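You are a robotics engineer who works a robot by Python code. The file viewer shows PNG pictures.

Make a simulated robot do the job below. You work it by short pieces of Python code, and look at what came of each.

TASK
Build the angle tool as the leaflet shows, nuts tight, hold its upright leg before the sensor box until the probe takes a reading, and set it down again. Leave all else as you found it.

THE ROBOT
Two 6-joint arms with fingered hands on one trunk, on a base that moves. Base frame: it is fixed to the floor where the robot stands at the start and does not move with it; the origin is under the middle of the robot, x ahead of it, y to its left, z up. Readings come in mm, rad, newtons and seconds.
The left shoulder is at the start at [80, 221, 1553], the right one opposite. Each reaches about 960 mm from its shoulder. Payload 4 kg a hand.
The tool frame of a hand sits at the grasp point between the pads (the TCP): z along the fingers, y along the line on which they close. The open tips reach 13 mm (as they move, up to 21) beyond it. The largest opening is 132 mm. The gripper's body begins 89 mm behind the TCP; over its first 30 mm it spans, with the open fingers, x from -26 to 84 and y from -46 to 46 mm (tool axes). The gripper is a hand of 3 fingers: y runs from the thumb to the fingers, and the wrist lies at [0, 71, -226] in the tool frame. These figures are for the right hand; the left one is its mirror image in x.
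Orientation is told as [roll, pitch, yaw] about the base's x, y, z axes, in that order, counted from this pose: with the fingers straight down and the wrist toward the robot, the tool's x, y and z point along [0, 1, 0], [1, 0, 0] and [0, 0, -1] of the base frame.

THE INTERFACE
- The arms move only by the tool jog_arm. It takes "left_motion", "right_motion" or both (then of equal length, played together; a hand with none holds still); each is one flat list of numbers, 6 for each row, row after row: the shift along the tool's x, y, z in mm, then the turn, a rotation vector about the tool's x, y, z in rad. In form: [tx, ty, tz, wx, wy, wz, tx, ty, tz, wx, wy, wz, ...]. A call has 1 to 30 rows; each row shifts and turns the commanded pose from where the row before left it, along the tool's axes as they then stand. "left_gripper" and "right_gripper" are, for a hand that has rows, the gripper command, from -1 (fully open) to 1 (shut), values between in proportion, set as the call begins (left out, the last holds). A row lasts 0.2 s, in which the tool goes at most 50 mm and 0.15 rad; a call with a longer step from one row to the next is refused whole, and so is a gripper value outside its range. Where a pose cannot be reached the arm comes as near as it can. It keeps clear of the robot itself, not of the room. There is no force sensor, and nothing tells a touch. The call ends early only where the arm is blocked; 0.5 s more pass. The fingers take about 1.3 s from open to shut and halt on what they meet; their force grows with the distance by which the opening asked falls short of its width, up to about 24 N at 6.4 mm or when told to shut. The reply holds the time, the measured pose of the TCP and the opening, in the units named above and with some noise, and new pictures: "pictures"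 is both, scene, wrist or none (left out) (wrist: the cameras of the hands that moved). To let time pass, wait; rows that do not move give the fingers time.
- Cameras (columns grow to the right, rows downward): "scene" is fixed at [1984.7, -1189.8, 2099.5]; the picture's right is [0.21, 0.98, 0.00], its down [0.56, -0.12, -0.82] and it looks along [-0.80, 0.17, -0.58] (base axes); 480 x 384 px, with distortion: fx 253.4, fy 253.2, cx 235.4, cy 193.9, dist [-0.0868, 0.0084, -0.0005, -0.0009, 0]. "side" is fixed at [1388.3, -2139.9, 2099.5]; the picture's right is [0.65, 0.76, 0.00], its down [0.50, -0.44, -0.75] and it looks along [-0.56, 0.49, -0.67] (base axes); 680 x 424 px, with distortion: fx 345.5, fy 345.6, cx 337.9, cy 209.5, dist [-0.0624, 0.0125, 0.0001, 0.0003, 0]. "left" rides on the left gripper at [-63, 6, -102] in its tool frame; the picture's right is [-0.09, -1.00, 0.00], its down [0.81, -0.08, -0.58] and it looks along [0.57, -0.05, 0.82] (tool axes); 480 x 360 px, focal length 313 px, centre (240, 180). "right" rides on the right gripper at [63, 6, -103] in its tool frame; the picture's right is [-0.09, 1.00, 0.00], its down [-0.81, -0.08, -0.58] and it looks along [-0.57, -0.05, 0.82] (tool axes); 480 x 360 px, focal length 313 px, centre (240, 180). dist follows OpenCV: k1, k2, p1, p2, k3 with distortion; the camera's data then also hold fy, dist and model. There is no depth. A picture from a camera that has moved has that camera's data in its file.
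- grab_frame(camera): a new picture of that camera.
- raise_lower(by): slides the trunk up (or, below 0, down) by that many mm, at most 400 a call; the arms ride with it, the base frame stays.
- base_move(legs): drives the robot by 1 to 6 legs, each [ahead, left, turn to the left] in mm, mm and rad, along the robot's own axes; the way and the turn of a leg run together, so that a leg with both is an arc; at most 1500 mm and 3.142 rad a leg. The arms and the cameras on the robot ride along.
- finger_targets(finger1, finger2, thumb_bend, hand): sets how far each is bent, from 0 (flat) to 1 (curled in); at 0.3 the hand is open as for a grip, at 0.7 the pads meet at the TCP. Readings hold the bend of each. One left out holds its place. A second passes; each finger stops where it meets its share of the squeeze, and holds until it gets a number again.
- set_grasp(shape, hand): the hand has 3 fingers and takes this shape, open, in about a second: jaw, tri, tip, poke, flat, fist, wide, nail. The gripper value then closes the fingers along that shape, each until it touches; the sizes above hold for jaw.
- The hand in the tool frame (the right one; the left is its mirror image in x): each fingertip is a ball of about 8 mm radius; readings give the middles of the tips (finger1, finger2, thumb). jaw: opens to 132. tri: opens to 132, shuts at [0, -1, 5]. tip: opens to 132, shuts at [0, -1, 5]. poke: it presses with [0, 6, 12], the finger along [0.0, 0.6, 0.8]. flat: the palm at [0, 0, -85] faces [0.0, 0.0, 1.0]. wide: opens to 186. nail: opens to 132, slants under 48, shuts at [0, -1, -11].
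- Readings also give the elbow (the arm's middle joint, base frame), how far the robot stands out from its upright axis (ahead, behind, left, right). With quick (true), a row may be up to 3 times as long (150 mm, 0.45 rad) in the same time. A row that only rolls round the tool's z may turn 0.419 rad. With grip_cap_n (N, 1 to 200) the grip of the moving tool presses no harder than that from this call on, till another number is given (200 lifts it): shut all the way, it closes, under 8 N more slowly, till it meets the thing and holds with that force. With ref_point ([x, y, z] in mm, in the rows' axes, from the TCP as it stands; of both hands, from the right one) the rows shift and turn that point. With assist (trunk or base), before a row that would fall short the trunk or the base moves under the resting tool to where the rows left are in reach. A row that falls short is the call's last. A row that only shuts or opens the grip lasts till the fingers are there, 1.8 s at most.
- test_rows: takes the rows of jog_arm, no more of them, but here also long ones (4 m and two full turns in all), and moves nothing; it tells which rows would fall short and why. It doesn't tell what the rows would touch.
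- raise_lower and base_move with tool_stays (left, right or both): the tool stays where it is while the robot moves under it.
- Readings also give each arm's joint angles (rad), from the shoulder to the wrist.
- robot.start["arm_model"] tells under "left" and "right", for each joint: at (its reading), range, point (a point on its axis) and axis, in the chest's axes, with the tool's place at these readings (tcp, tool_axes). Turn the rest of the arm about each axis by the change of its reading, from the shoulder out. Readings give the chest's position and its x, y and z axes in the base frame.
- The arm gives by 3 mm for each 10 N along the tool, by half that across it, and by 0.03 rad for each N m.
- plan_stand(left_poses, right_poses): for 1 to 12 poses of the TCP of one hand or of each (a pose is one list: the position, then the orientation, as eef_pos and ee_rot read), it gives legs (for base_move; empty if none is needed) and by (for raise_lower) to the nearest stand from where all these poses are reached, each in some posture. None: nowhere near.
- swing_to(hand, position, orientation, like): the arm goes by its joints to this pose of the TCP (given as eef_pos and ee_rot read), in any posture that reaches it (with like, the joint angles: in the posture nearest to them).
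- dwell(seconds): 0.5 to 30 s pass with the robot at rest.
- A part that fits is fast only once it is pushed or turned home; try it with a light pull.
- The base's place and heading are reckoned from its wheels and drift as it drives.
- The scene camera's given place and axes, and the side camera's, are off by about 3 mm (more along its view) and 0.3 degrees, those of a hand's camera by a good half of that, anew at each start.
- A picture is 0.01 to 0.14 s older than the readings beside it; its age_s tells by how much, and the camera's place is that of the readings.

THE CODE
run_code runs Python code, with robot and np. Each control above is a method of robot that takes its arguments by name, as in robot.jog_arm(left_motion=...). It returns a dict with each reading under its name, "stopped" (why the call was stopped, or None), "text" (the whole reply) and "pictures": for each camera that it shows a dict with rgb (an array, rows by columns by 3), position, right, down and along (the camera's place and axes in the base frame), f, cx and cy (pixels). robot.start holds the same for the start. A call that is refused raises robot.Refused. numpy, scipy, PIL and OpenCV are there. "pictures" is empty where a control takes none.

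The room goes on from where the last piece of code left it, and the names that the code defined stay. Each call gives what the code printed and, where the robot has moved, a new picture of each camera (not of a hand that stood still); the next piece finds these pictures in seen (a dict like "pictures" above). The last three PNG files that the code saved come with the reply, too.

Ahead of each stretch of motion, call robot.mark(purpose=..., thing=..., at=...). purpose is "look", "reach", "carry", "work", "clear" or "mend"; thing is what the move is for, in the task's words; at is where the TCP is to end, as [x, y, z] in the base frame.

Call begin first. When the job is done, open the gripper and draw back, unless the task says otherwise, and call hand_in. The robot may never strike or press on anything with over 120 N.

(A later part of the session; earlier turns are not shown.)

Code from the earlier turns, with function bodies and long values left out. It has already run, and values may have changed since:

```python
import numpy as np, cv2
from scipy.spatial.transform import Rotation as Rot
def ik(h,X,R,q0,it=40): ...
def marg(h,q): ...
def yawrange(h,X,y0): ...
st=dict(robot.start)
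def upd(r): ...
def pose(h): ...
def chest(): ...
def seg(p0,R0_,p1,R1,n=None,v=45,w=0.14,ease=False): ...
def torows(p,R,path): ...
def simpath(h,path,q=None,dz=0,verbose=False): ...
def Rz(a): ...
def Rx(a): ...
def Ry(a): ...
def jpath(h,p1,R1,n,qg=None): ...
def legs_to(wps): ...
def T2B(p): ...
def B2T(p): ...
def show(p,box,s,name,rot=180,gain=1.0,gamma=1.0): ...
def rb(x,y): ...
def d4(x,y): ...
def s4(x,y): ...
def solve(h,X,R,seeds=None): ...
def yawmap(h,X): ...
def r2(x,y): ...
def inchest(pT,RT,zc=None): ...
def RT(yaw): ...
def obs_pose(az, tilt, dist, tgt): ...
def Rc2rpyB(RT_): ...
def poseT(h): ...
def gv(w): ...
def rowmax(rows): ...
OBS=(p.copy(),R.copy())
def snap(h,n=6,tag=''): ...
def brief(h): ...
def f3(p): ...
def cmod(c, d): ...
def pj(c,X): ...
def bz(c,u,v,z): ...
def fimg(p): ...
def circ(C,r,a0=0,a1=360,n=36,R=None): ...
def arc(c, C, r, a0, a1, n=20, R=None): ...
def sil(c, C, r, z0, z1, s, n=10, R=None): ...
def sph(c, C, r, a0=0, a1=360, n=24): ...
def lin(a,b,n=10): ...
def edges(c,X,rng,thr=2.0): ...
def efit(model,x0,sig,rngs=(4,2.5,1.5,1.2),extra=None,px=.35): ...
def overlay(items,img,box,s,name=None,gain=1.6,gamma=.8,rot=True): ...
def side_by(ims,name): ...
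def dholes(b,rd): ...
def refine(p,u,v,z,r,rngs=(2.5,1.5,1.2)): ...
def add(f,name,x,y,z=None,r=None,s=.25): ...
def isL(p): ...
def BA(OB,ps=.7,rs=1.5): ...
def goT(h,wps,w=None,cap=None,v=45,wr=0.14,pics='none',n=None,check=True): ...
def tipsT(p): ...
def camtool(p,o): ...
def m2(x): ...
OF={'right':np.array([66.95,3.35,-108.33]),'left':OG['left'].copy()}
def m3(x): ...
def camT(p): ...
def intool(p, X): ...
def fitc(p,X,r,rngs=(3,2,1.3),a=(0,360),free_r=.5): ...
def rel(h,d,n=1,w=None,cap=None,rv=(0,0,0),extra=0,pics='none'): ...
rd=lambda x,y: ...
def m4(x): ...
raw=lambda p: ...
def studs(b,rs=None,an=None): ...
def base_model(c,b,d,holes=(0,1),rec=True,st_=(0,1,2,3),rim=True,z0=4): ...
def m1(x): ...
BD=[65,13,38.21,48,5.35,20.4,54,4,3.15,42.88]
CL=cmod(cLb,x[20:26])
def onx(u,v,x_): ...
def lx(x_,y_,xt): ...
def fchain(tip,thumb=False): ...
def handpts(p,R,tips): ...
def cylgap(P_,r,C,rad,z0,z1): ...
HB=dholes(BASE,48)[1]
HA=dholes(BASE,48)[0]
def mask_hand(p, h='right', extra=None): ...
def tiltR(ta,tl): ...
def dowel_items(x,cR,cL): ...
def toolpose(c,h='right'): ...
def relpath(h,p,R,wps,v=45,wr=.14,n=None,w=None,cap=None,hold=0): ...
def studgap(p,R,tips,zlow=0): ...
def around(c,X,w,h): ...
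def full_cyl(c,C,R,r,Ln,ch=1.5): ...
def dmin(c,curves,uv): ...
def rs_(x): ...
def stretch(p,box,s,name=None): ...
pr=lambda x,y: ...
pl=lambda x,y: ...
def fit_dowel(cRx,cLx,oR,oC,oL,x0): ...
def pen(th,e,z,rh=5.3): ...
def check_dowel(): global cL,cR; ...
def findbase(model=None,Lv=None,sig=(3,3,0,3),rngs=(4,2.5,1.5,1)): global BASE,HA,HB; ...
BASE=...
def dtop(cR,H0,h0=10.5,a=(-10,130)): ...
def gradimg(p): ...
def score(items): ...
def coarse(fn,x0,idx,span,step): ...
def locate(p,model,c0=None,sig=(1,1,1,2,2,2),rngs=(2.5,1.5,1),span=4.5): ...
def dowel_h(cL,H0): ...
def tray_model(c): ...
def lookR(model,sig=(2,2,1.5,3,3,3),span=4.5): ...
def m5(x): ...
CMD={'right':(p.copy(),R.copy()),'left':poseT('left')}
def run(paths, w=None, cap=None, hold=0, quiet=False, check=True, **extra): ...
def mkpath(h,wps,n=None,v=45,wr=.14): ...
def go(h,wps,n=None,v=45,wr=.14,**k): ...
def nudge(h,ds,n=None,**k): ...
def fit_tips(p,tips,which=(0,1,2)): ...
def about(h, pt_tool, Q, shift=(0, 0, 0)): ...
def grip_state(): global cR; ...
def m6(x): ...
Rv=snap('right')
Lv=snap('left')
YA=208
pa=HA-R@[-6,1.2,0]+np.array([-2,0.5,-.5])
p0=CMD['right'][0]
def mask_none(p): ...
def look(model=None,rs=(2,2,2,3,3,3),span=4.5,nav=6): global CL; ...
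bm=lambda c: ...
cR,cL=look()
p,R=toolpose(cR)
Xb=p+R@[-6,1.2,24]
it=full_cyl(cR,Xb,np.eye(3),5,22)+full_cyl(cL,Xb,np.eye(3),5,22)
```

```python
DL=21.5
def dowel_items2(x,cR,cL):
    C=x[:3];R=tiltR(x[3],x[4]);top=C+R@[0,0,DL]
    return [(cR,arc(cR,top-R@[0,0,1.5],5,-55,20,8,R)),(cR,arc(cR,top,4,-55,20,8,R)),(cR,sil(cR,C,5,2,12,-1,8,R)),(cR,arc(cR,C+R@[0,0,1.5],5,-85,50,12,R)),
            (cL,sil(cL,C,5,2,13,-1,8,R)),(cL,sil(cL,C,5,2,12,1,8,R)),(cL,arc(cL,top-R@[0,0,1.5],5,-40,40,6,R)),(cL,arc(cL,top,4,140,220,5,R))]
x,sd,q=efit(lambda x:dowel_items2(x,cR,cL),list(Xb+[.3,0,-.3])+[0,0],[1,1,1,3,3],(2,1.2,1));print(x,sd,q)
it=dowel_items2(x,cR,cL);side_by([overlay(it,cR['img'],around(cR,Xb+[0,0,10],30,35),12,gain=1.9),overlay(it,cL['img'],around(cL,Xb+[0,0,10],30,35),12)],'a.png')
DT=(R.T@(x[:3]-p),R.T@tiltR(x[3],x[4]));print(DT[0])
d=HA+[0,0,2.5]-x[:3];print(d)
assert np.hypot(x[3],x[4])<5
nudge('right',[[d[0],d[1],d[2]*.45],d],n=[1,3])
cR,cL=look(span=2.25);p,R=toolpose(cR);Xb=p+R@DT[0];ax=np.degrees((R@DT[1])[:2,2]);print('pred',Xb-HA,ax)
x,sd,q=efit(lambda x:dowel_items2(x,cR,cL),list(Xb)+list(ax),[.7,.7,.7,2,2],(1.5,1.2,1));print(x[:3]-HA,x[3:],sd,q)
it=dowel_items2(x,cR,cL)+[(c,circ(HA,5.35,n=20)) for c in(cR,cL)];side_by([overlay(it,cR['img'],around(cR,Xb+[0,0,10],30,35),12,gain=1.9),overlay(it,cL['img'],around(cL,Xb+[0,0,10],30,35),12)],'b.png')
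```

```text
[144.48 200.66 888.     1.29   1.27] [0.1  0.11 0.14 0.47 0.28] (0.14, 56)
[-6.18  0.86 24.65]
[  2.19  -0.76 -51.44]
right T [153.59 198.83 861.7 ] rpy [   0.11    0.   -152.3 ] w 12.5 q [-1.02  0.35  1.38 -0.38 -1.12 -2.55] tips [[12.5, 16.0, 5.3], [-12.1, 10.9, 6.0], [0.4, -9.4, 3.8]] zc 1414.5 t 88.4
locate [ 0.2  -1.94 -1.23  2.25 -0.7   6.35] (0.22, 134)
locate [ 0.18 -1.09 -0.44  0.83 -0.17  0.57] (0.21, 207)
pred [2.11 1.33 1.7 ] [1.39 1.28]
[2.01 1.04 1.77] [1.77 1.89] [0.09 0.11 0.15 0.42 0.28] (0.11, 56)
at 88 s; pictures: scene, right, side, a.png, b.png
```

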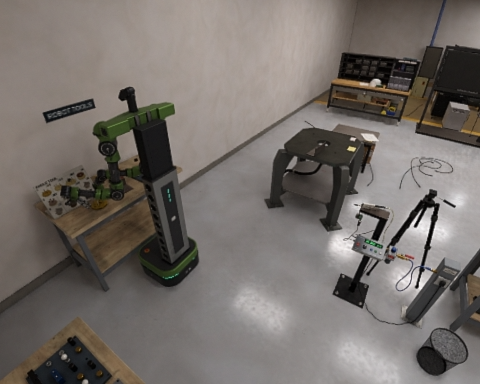

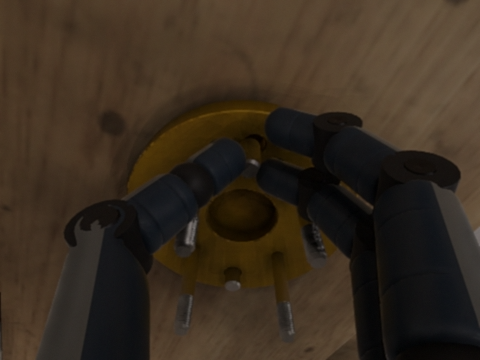

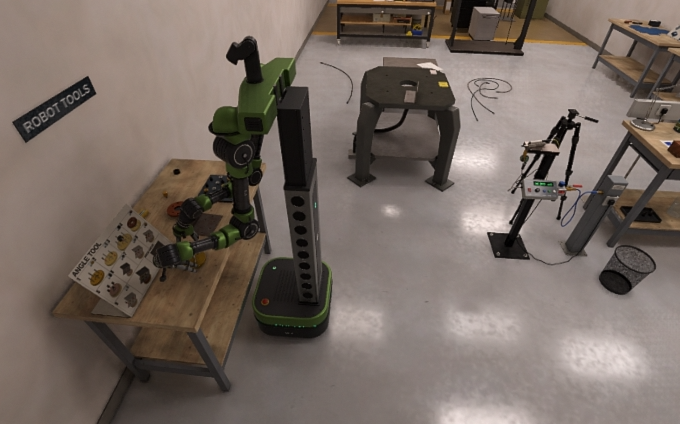

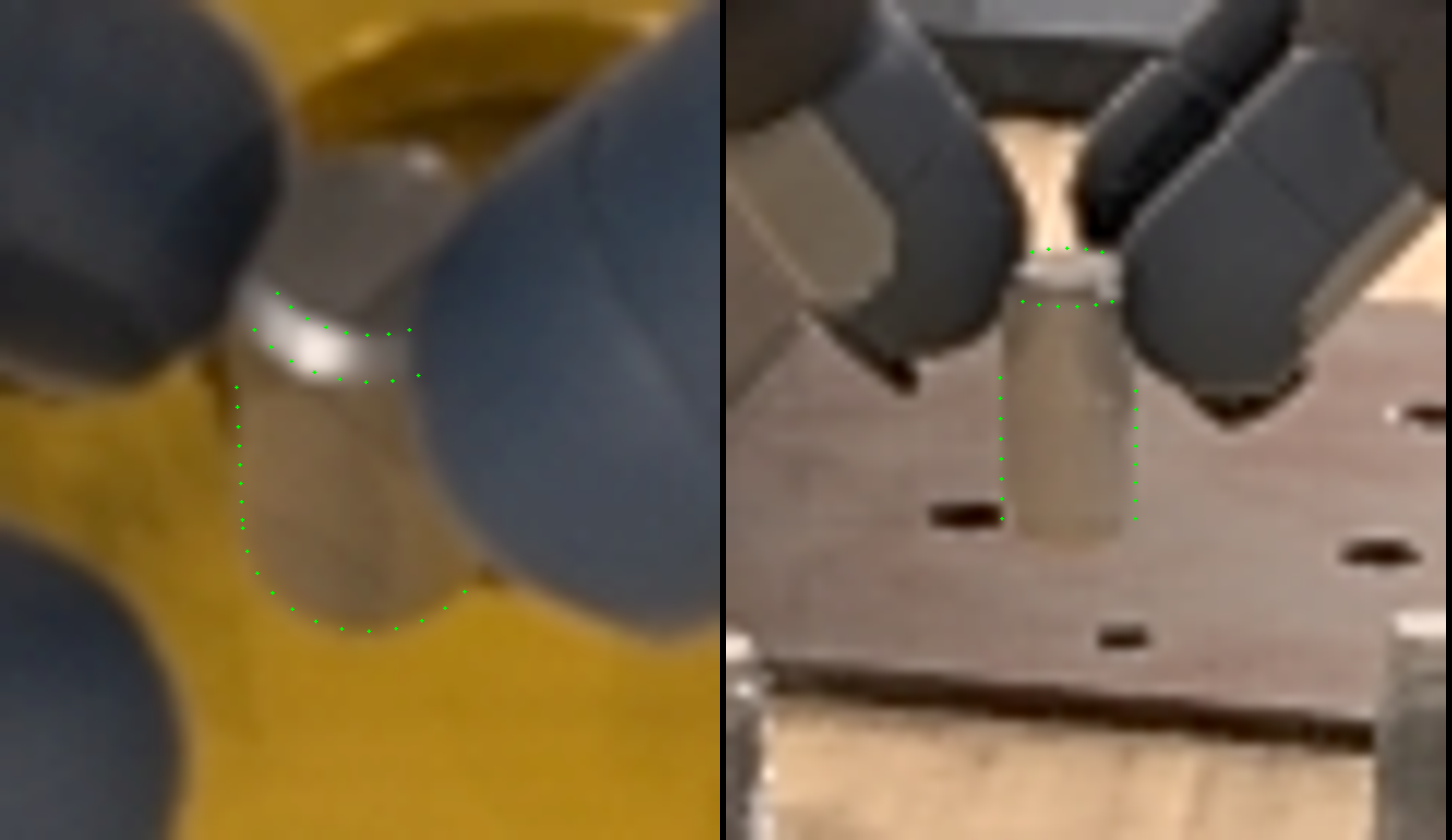

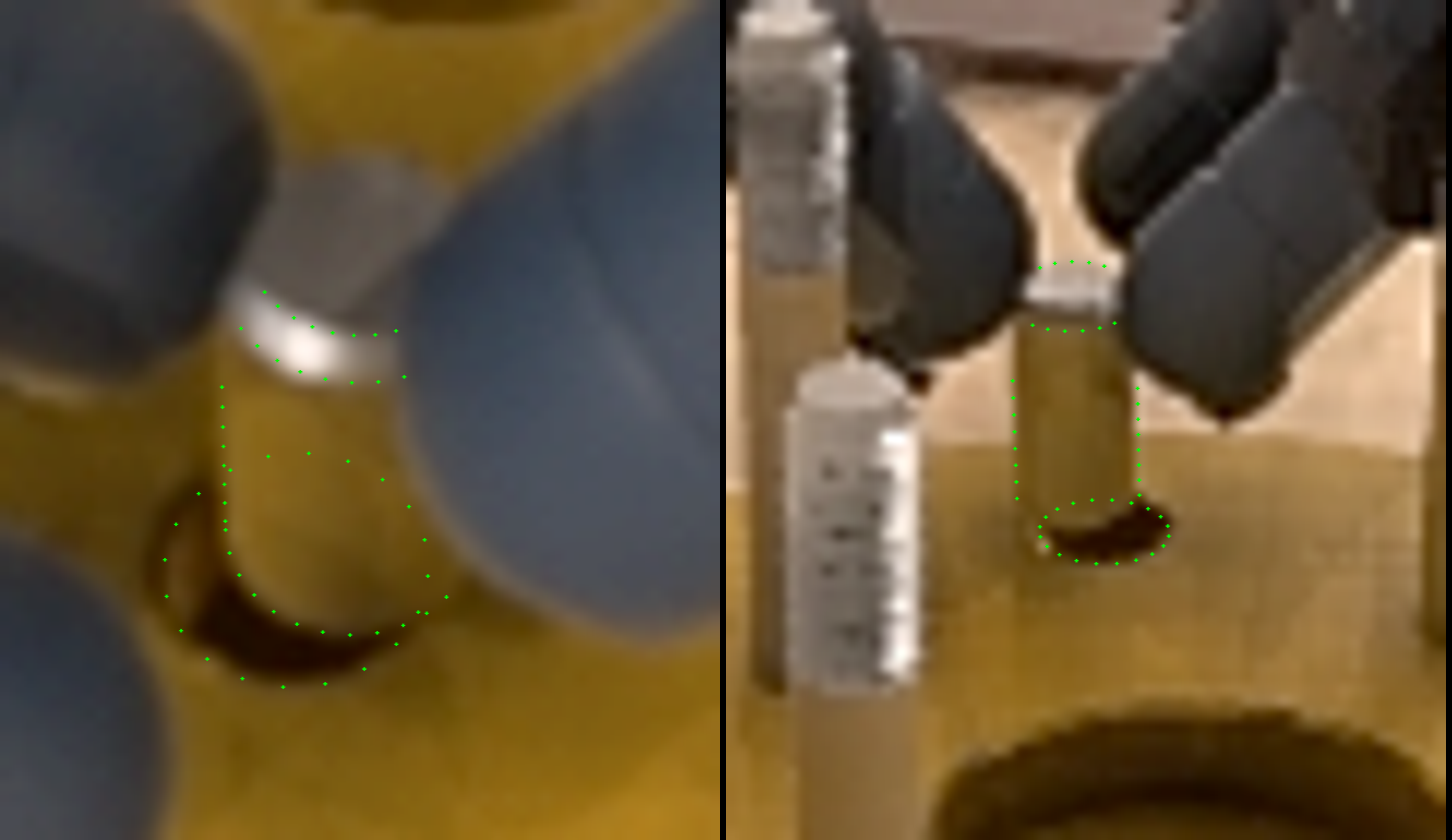

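```python
def dcheck():
    global cR,cL,x,p,R
    cR,cL=look(span=2.25);p,R=toolpose(cR);Xb=p+R@DT[0];ax=np.degrees((R@DT[1])[:2,2]);print('pred',Xb-HA,ax,'cmd-tool',CMD['right'][0]-p)
    x,sd,q=efit(lambda x:dowel_items2(x,cR,cL),list(Xb)+list(ax),[.7,.7,.7,2,2],(1.5,1.2,1));print(x[:3]-HA,x[3:],sd,q)
    it=dowel_items2(x,cR,cL)+[(c,circ(HA,5.35,n=20)) for c in(cR,cL)];side_by([overlay(it,cR['img'],around(cR,Xb+[0,0,10],30,35),12,gain=1.9),overlay(it,cL['img'],around(cL,Xb+[0,0,10],30,35),12)],'b.png')
nudge('right',[[-2.2,-1.25,0]],n=[2]);dcheck()
```

```text
right T [149.83 194.95 860.6 ] rpy [   0.11    0.   -152.3 ] w 12.5 q [-1.02  0.34  1.39 -0.38 -1.12 -2.54] tips [[12.5, 16.0, 5.3], [-12.1, 10.9, 6.0], [0.4, -9.4, 3.8]] zc 1414.5 t 89.2
locate [ 1.42 -1.15 -0.83 -0.2  -1.65  5.72] (0.23, 150)
locate [ 0.06 -1.09 -0.51  0.34  0.18  0.3 ] (0.21, 205)
pred [-0.23 -0.99  0.54] [1.32 1.22] cmd-tool [-1.54 -0.2   1.3 ]
[-0.25 -1.2   0.65] [1.49 1.57] [0.1  0.14 0.16 0.44 0.37] (0.13, 56)
at 89 s; pictures: scene, right, side, b.png
```

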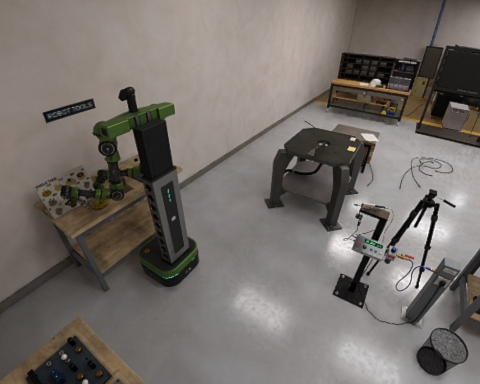

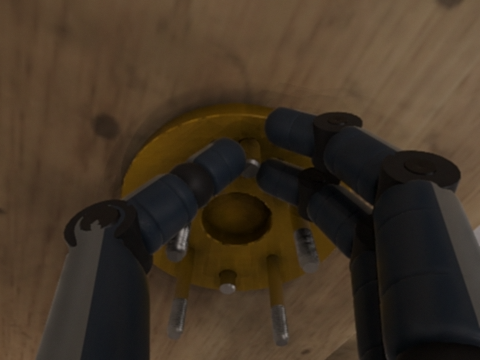

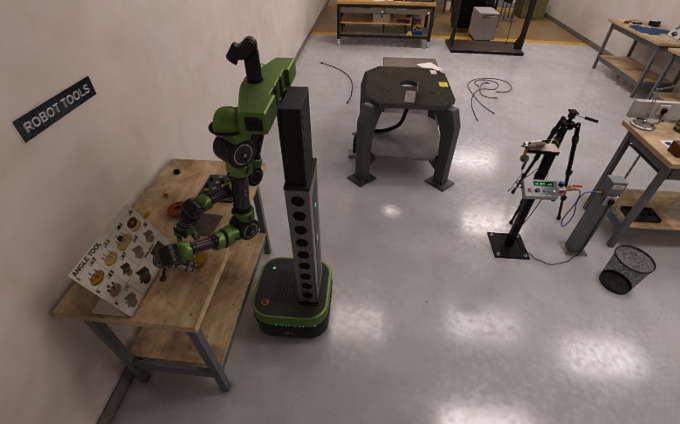

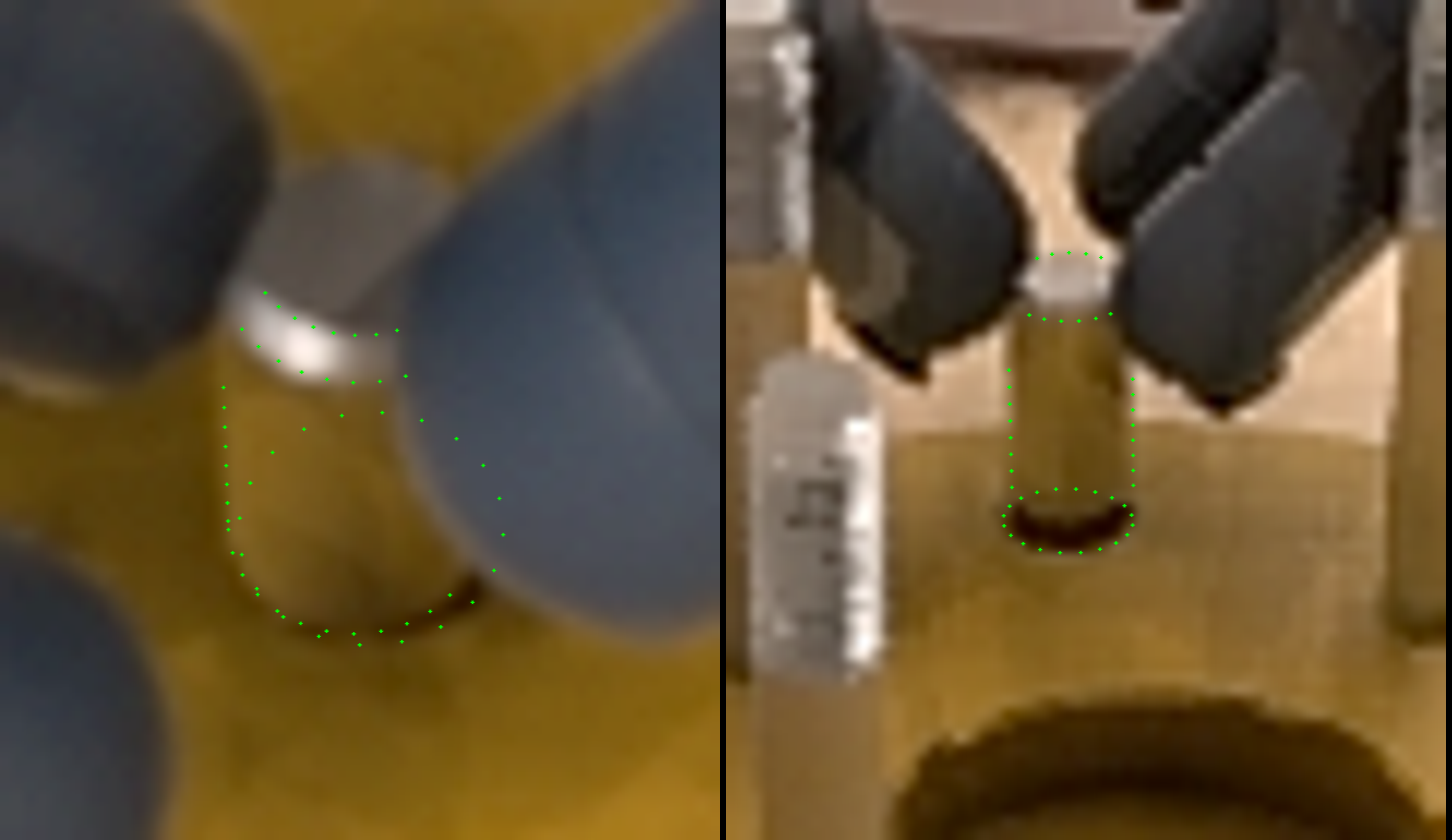

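```python
robot.mark(purpose='work',thing='second dowel pin',at=list(map(float,T2B(CMD['right'][0]+[0,0,-9]))))
nudge('right',[[0,.4,-2],[0,.4,-9]],n=[1,3]);dcheck()
```

```text
right T [150.96 195.39 851.2 ] rpy [   0.11    0.   -152.3 ] w 12.5 q [-1.02  0.34  1.36 -0.38 -1.1  -2.54] tips [[12.5, 16.0, 5.3], [-12.1, 10.9, 6.0], [0.4, -9.4, 3.8]] zc 1414.5 t 90.4
locate [ 0.65 -1.61 -0.85  0.48 -0.86  7.31] (0.28, 144)
locate [ 0.27 -1.06 -0.51  0.35 -0.62  0.34] (0.19, 190)
pred [ 0.15 -0.35 -7.61] [1.4  1.28] cmd-tool [-1.95 -0.47  0.45]
[ 0.07 -1.11 -7.74] [1.59 3.15] [0.16 0.22 0.16 0.56 0.58] (0.1, 39)
at 90 s; pictures: scene, right, side, b.png
```

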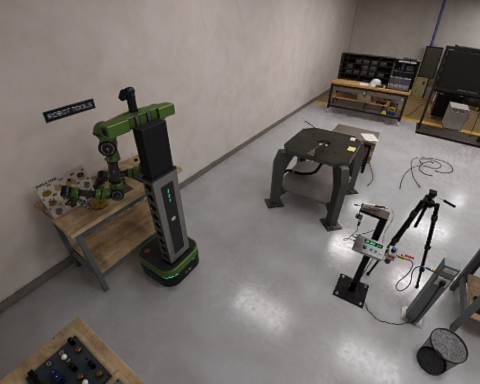

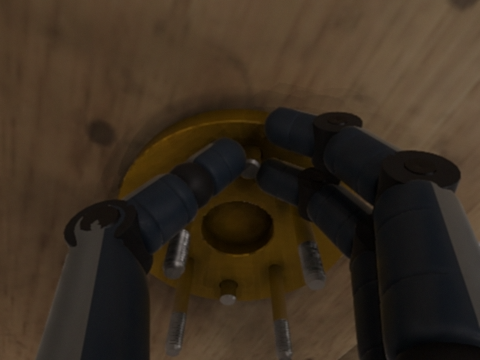

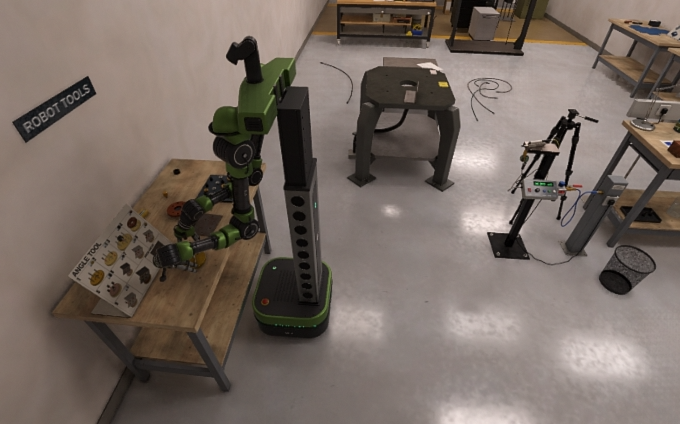

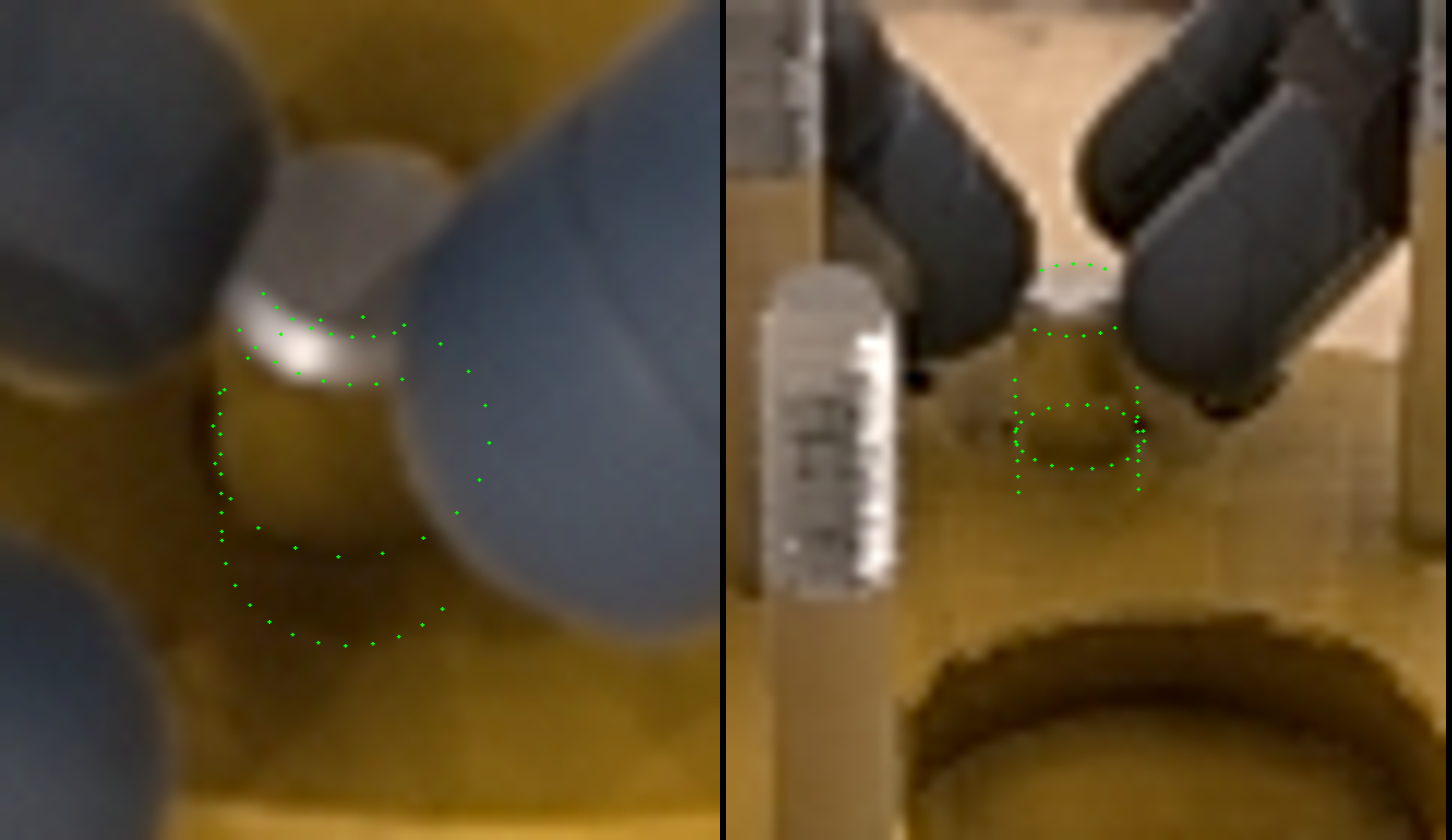

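```python
nudge('right',[[0,.2,-2]],n=[1])
robot.mark(purpose='clear',thing='second dowel pin',at=list(map(float,T2B(CMD['right'][0]+[0,0,75]))))
nudge('right',[[0,0,0],[0,0,25],[0,-3,75]],n=[2,2,2],w=22,cap=200)
bm=lambda c:base_model(c,BASE,BD,holes=())
cR,cL=look(span=2.25)
it=dowel_h(cL,HA)+dowel_h(cL,HB);overlay(it+bm(cL),cL['img'],(160,70,335,230),6,'a.png')
def scan(h,X,yaws,zcs,q0=None,tilt=np.eye(3)):
    for zc in zcs:
        out=[]
        for y in yaws:
            Xc,Rc=inchest(X,tilt@RT(y),zc);q=solve(h,Xc,Rc,seeds=[(-.5,-2.2)] if q0 is None else q0)
            out.append('  -  ' if q is None else '%4.2f/%3.1f'%(marg(h,q),q[3]))
        print(zc,' '.join(out))
print('ring');scan('right',[521.4,-450.2,840],range(120,170,8),[1360,1340,1320,1300,1280])
print('base');scan('right',[134,246,850],range(150,225,15),[1415,1340,1320,1300,1280])
for zc in(1340,1320,1300,1280):
    X,Rc=inchest(*OBS,zc);qq=solve('left',X,Rc,seeds=[(.8,2.6)]);print(zc,qq,marg('left',qq))
```

```text
right T [150.52 195.95 849.4 ] rpy [   0.11    0.   -152.3 ] w 12.4 q [-1.02  0.34  1.35 -0.38 -1.1  -2.53] tips [[12.5, 16.0, 5.3], [-12.1, 10.9, 6.0], [0.4, -9.4, 3.8]] zc 1414.5 t 90.8
right T [151.94 191.8  923.7 ] rpy [   0.11    0.11 -152.3 ] w 22.9 q [-1.02  0.35  1.55 -0.35 -1.29 -2.62] tips [[12.2, 19.4, 5.5], [-11.6, 19.1, 5.1], [-0.3, -20.3, 4.3]] zc 1414.5 t 93.5
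locate [ 0.49 -0.82 -0.81  1.95 -0.7   0.57] (0.23, 127)
locate [ 0.11 -1.04 -0.61  0.37  0.13 -0.74] (0.22, 223)
dowel [ 0.33  0.02 11.91] (0.18, 28)
dowel [ 0.07  0.   12.07] (0.13, 23)
ring
1360   -     -     -     -   0.24/0.3 0.03/0.4 -0.06/0.4
1340   -     -   0.29/0.3 0.42/0.5 0.23/0.5 0.01/0.5 -0.07/0.5
1320   -   0.36/0.4 0.48/0.5 0.40/0.6 0.20/0.6 -0.00/0.7 -0.07/0.7
1300 0.37/0.4 0.51/0.5 0.56/0.6 0.37/0.7 0.18/0.7 -0.01/0.7 -0.07/0.7
1280 0.50/0.5 0.60/0.6 0.52/0.7 0.35/0.8 0.17/0.8 -0.02/0.8 -0.08/0.8
base
1415 0.46/0.8 0.58/0.9 0.72/1.0 0.76/1.1 0.52/1.2
1340 0.27/1.0 0.41/1.2 0.54/1.2 0.66/1.3 0.43/1.4
1320 0.23/1.1 0.36/1.2 0.50/1.3 0.62/1.4 0.41/1.4
1300 0.19/1.1 0.32/1.2 0.45/1.3 0.57/1.4 0.39/1.5
1280 0.15/1.2 0.29/1.3 0.41/1.4 0.53/1.4 0.38/1.5
1340 [ 0.92  0.07  0.    2.08  0.85 -1.85  2.78] 0.15639443816204945
1320 [ 0.92  0.1   0.    2.11  0.86 -1.89  2.82] 0.1170334686889476
1300 [ 0.92  0.13  0.    2.14  0.88 -1.93  2.87] 0.07815660879845443
1280 [ 0.92  0.16  0.    2.17  0.89 -1.97  2.92] 0.039945946228821194
at 93 s; pictures: scene, right, side, a.png
```

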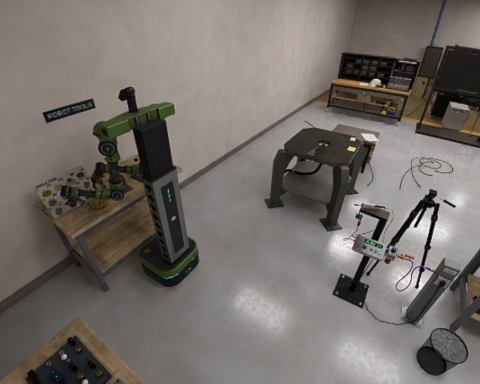

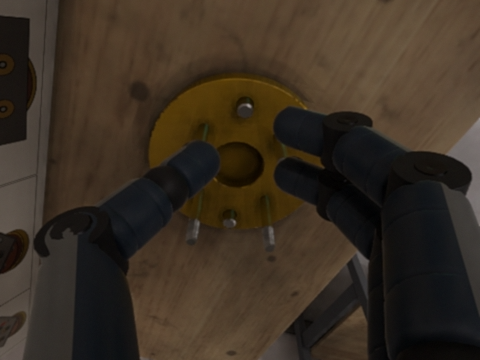

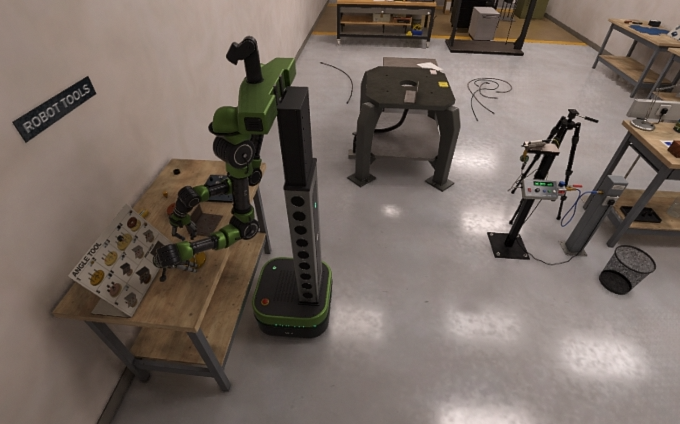

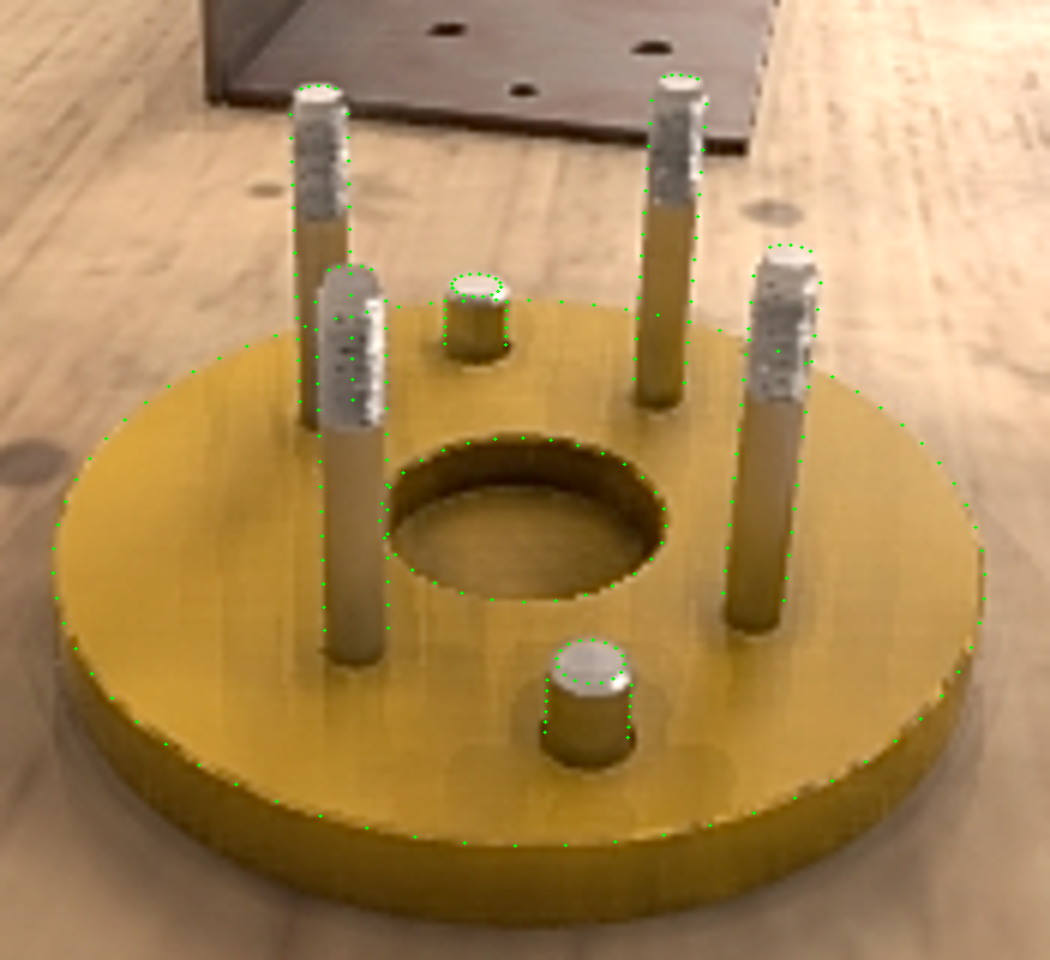

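```python
RING=np.array([521.4,-450.2,821.4])
robot.mark(purpose='reach',thing='black ring',at=list(map(float,T2B(RING+[0,0,18]))))
b4={h:poseT(h) for h in('left','right')}
r=upd(robot.raise_lower(by=-85,tool_stays='both'));brief('left');brief('right')
for h in b4:
    p1,R1_=poseT(h);print(h,p1-b4[h][0],np.degrees(Rot.from_matrix(R1_@b4[h][1].T).as_rotvec()))
p0=CMD['right'][0]
go('right',[([200,100,940],195),([480,-380,925],148),(RING+[0,0,62],143)],w=58)
Rv=snap('right');show(Rv,(0,0,480,360),3,'a.png',gain=1.7,gamma=.8);print('cmd',CMD['right'][0])
```

```text
left T [117.85 368.46 923.3 ] rpy [ 26.87   0.11 179.79] w 131.9 q [ 0.93  0.08  2.1   0.86 -1.88  2.79] tips [[-11.8, 74.0, 5.2], [11.8, 74.1, 5.1], [0.1, -75.2, 3.1]] zc 1330.2 t 95.4
right T [150.03 191.7  924.9 ] rpy [   0.11    0.11 -152.3 ] w 22.9 q [-1.02  0.43  1.7  -0.34 -1.5  -2.69] tips [[12.2, 19.4, 5.5], [-11.6, 19.1, 5.1], [-0.3, -20.3, 4.3]] zc 1330.2 t 95.4
left [-0.63 -0.36  0.9 ] [0. 0. 0.]
right [-1.91 -0.1   1.2 ] [0. 0. 0.]
right T [ 523.97 -450.45  885.6 ] rpy [ -0.17   0.29 142.78] w 57.6 q [ 0.21  0.87  0.8  -0.32 -1.03 -2.63] tips [[12.2, 36.7, 5.2], [-12.3, 37.0, 5.0], [-0.3, -37.6, 3.6]] zc 1329.8 t 99.8
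cmd [ 521.4 -450.2  883.4]
at 100 s; pictures: scene, right, side, a.png
```

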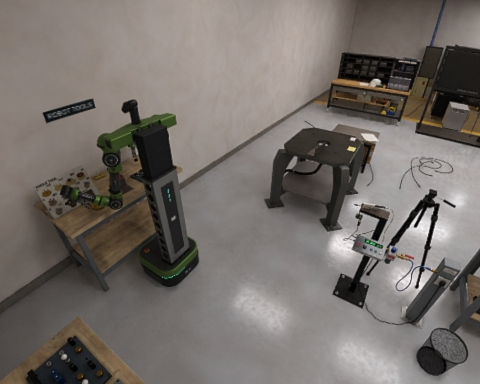

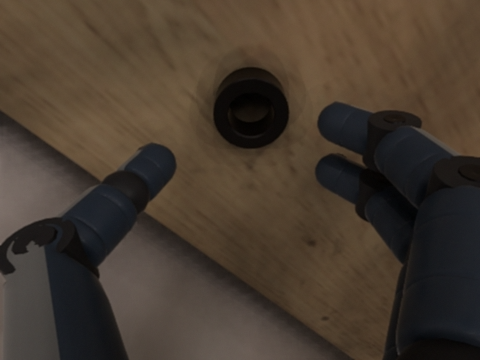

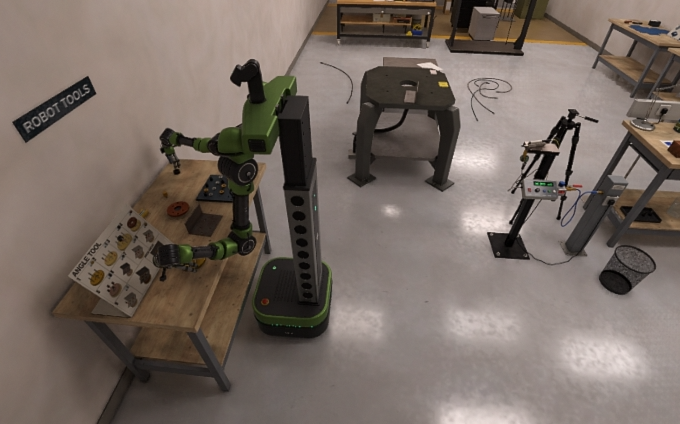

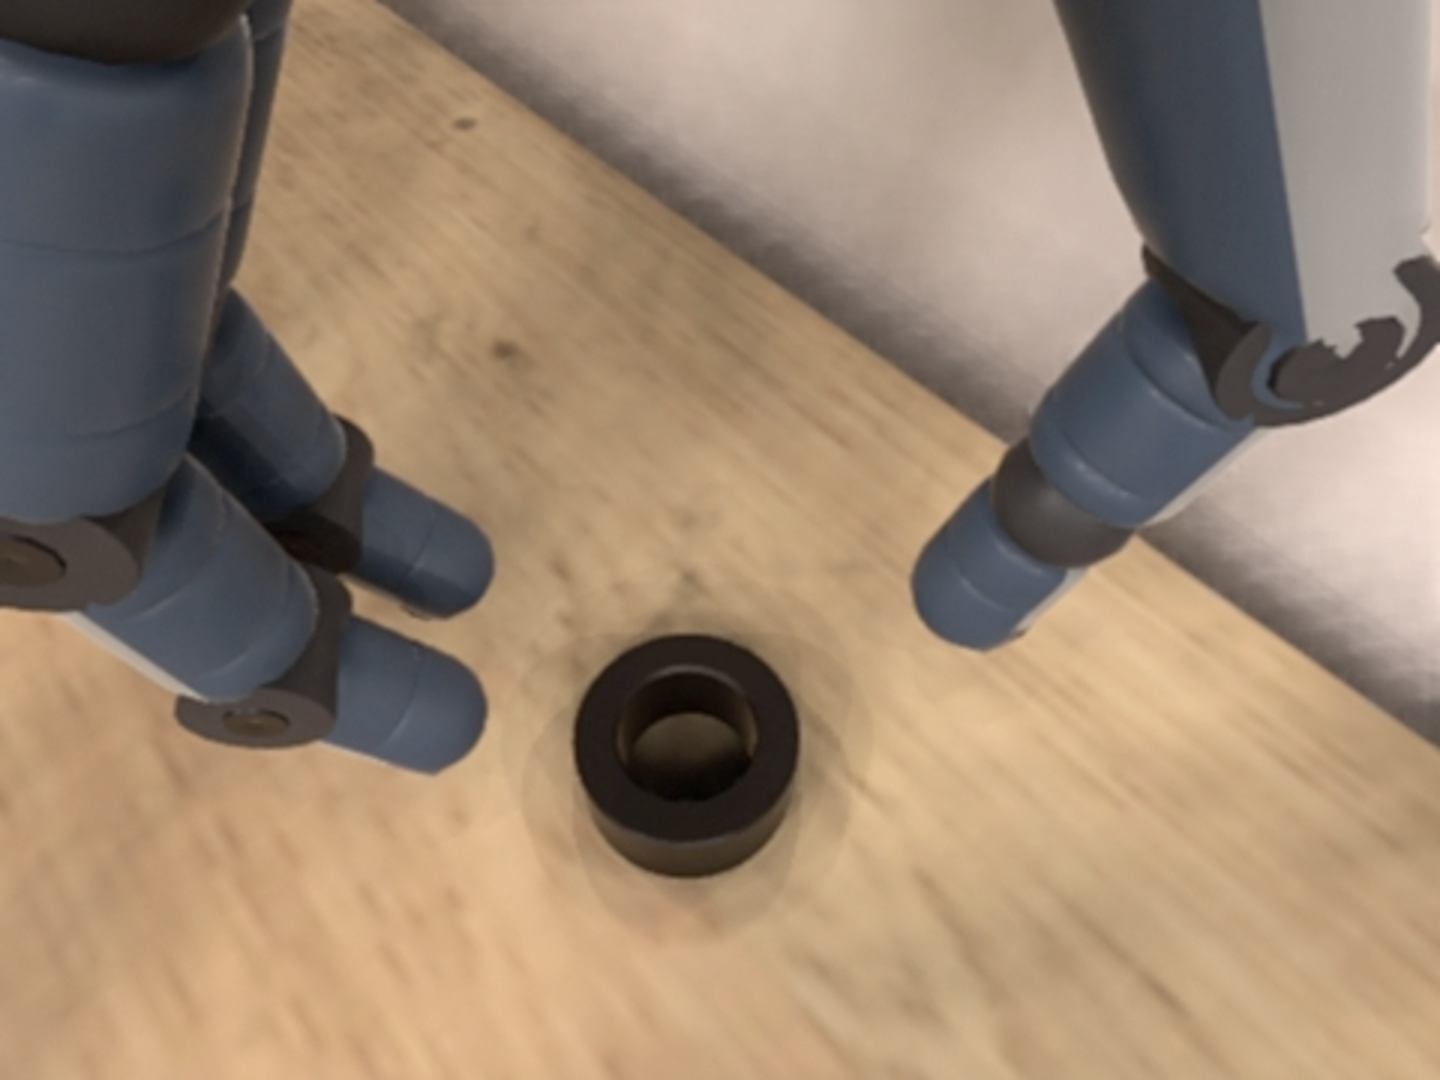

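```python
c=camT(Rv);X=bz(c,251,113,841.5)
def ring_items(c,x):  # a,l,z top,height,radius
    return [(c,arc(c,x[:3],x[4],95,265,20)),(c,arc(c,[x[0],x[1],x[2]-x[3]+.5],x[4],-75,75,16)),(c,arc(c,[x[0],x[1],x[2]-.7],x[4],-60,60,12))]
x,sd,q=efit(lambda x:ring_items(c,x),list(X)+[20,20],[3,3,1.2,3,.15],(3,2,1.2));print(x,sd,q)
overlay(ring_items(c,x),Rv,(200,55,300,160),8,'b.png',gain=2.5,gamma=.7)
p,R=toolpose(c);print('ring top in tool',R.T@(x[:3]-p),'tool',p)
```

```text
[ 521.97 -448.58  840.25   19.53   19.84] [0.24 0.3  0.84 0.48 0.11] (0.11, 44)
ring top in tool [ 0.13  2.75 45.83] tool [ 523.93 -450.19  886.1 ]
at 100 s; pictures: b.png
```

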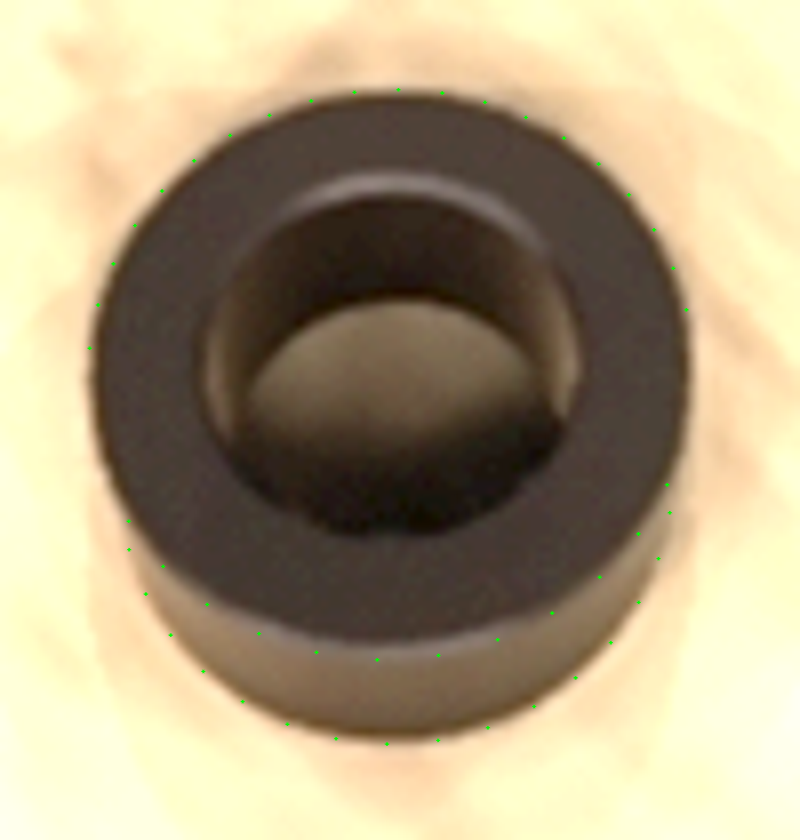

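```python
d=R@[.1,1.9,46.3]
nudge('right',[[d[0],d[1],d[2]*.6],d],n=[1,2])
Rv=snap('right');c=camT(Rv);x,sd,q=efit(lambda x:ring_items(c,x),x,[2,2,1.2,.1,.05],(4,2,1.2));p,R=toolpose(c);print(x,q,'ring top in tool',R.T@(x[:3]-p))
dt=R.T@(x[:3]-p)
assert abs(dt[0])<2.2 and abs(dt[1]-.9)<2.5 and -4<dt[2]<1.5
nudge('right',[[0,0,0]],w=0,cap=12)
robot.mark(purpose='carry',thing='black ring',at=list(map(float,T2B(BASE[:3]+[0,0,13]))))
nudge('right',[[0,0,8],[-3,2,35]],n=[1,1])
Rv=snap('right');show(Rv,(150,70,350,230),6,'a.png',gain=2,gamma=.8)
ct=camtool(Rv,OF['right'])
def ring_tool(x,ct=ct):
    Rr=np.diag([1,-1,-1.])@tiltR(x[3],x[4]);C=np.array(x[:3]);return [(ct,arc(ct,C,19.9,140,220,14,Rr)),(ct,arc(ct,C+Rr@[0,0,-19.3],19.9,-35,45,14,Rr)),(ct,arc(ct,C+Rr@[0,0,-19.3],12,130,230,12,Rr)),(ct,arc(ct,C+Rr@[0,0,-.7],19.9,-30,40,12,Rr))]
x,sd,q=efit(ring_tool,[0,1,dt[2],0,0],[2,2,1,2,2],(3,2,1.2));print(x,sd,q);overlay(ring_tool(x),Rv,(150,70,350,230),6,'a.png',gain=2,gamma=.8)
```

```text
right T [ 522.61 -449.42  841.3 ] rpy [ -0.17   0.4  142.78] w 57.6 q [ 0.21  0.88  0.65 -0.35 -0.9  -2.57] tips [[12.2, 36.7, 5.2], [-12.3, 37.0, 5.0], [-0.3, -37.6, 3.6]] zc 1329.8 t 101.6
[ 522.42 -448.06  840.8    19.51   19.85] (0.07, 46) ring top in tool [-0.28  0.67  0.17]
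right T [ 522.47 -449.28  840.9 ] rpy [  0.     0.4  142.72] w 30.7 q [ 0.21  0.88  0.64 -0.35 -0.9  -2.57] tips [[12.5, 24.2, 5.5], [-11.8, 24.0, 5.9], [-0.4, -24.0, 4.3]] zc 1329.8 t 103.3
right T [ 518.06 -448.08  874.1 ] rpy [ -0.17   0.34 142.9 ] w 30.7 q [ 0.21  0.84  0.83 -0.33 -1.03 -2.62] tips [[12.5, 24.2, 5.5], [-11.8, 24.0, 5.9], [-0.4, -24.0, 4.3]] zc 1329.8 t 104.3
[-0.59  1.29  0.27  0.06 -1.49] [0.09 0.11 0.17 0.21 0.47] (0.14, 50)
at 104 s; pictures: scene, right, side, a.png
```

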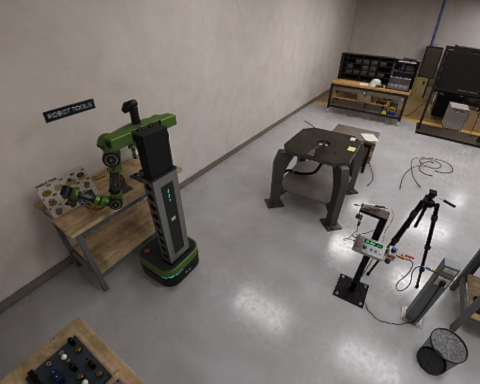

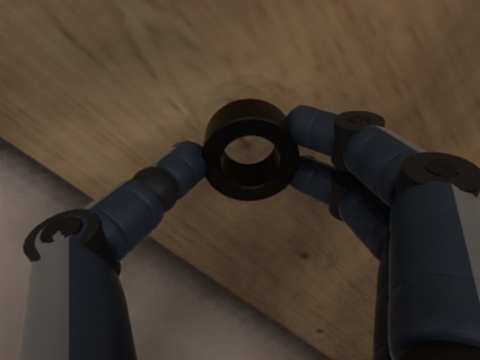

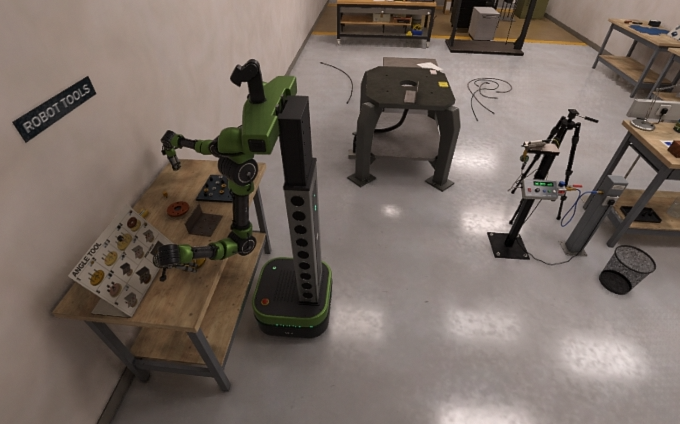

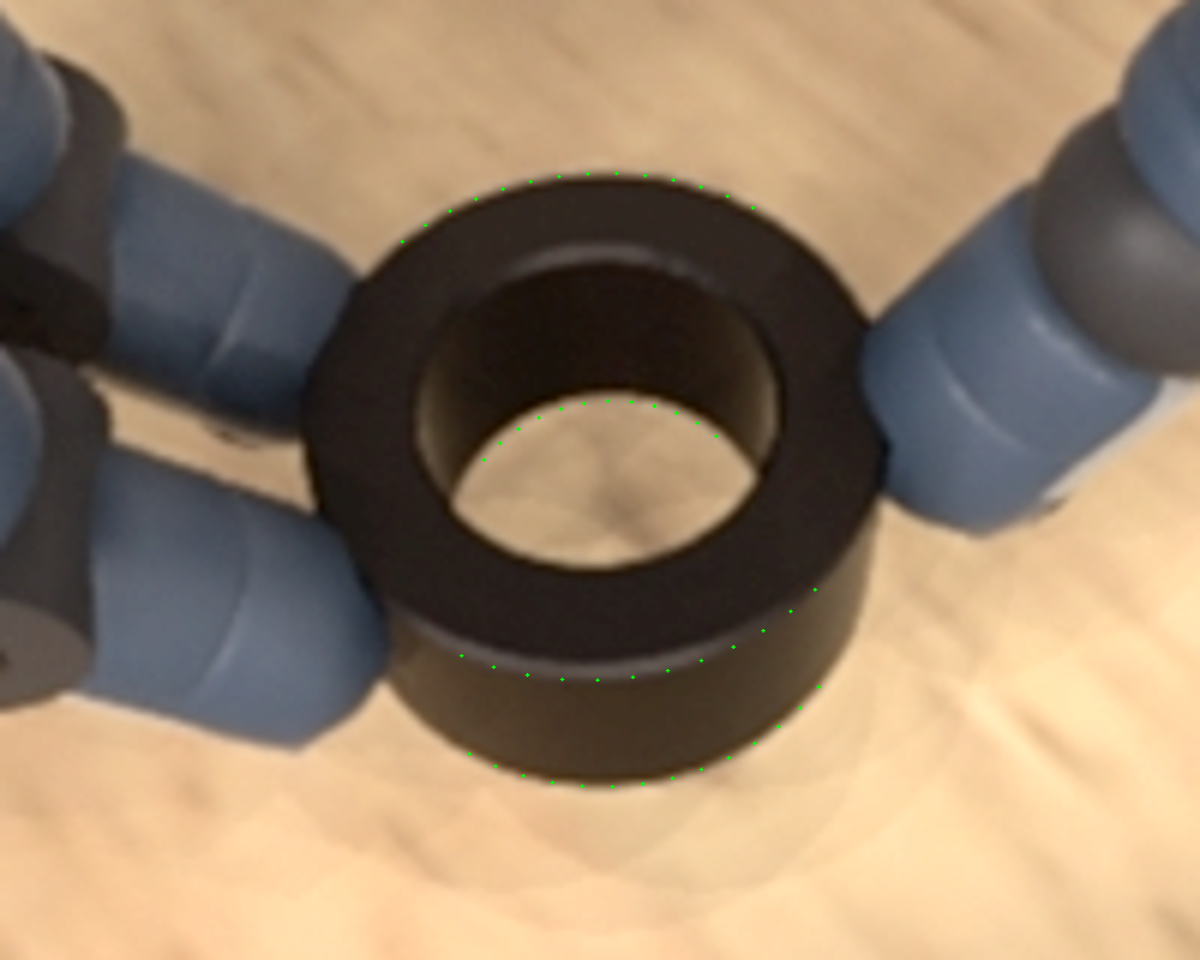

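```python
RTOOL=np.array(x[:3]);BC=np.array(BASE[:3]);YR=195
print([(y,min(studgap(BC+[0,0,16]-RT(y)@[RTOOL[0],RTOOL[1],0],RT(y),st['right_fingertips']))) for y in(187,191,195,199,203)])
pa=BC-RT(YR)@[RTOOL[0],RTOOL[1],0]+[-.7,-.3,0]
go('right',[([490,-390,925],147),([185,130,942],190),([pa[0],pa[1]-20,930],YR),([pa[0],pa[1],908],YR)])
cR,cL=look();p,R=toolpose(cR);print('cmd-tool',CMD['right'][0]-p)
def ring_both(x):
    Rr=tiltR(x[3],x[4]);C=np.array(x[:3]);T_=C+Rr@[0,0,20]
    return [(cR,arc(cR,T_,19.9,140,220,14,Rr)),(cR,arc(cR,C+Rr@[0,0,.7],19.9,-35,45,14,Rr)),(cR,arc(cR,T_-Rr@[0,0,.7],19.9,-30,40,12,Rr)),(cL,arc(cL,C+Rr@[0,0,.7],19.9,-70,70,16,Rr)),(cL,arc(cL,T_,19.9,140,220,12,Rr)),(cL,sil(cL,C,19.9,1,6,1,4,Rr)),(cL,sil(cL,C,19.9,1,6,-1,4,Rr))]
Xb=p+R@(RTOOL+[0,0,20]);x,sd,q=efit(ring_both,list(Xb)+[0,0],[1,1,1,2,2],(2.5,1.5,1));print('pred',Xb-BC,'fit',x[:3]-BC,x[3:],sd,q)
side_by([overlay(ring_both(x)+bm(cR),cR['img'],(130,20,370,230),4,gain=2),overlay(ring_both(x)+bm(cL),cL['img'],(160,70,335,260),4)],'a.png')
```

```text
[(187, 0.6), (191, 2.7), (195, 2.7), (199, 0.8), (203, -1.3)]
right T [137.09 246.08 907.1 ] rpy [   0.      0.23 -165.14] w 31.9 q [-1.11  0.53  1.47 -0.51 -1.5  -2.38] tips [[11.9, 23.2, 5.0], [-11.8, 24.1, 4.6], [-0.4, -25.3, 3.8]] zc 1329.8 t 109.8
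locate [ 0.73 -1.3  -1.16  3.73 -4.05  7.17] (0.23, 112)
locate [ 0.21 -0.79 -0.46  0.56 -0.16  0.45] (0.21, 201)
cmd-tool [-2.16  1.19  2.06]
pred [ 1.53 -1.51 51.6 ] fit [ 2.8  -0.86 51.93] [-3.6  -4.14] [0.1  0.07 0.06 0.43 0.29] (0.17, 63)
at 110 s; pictures: scene, right, side, a.png
```

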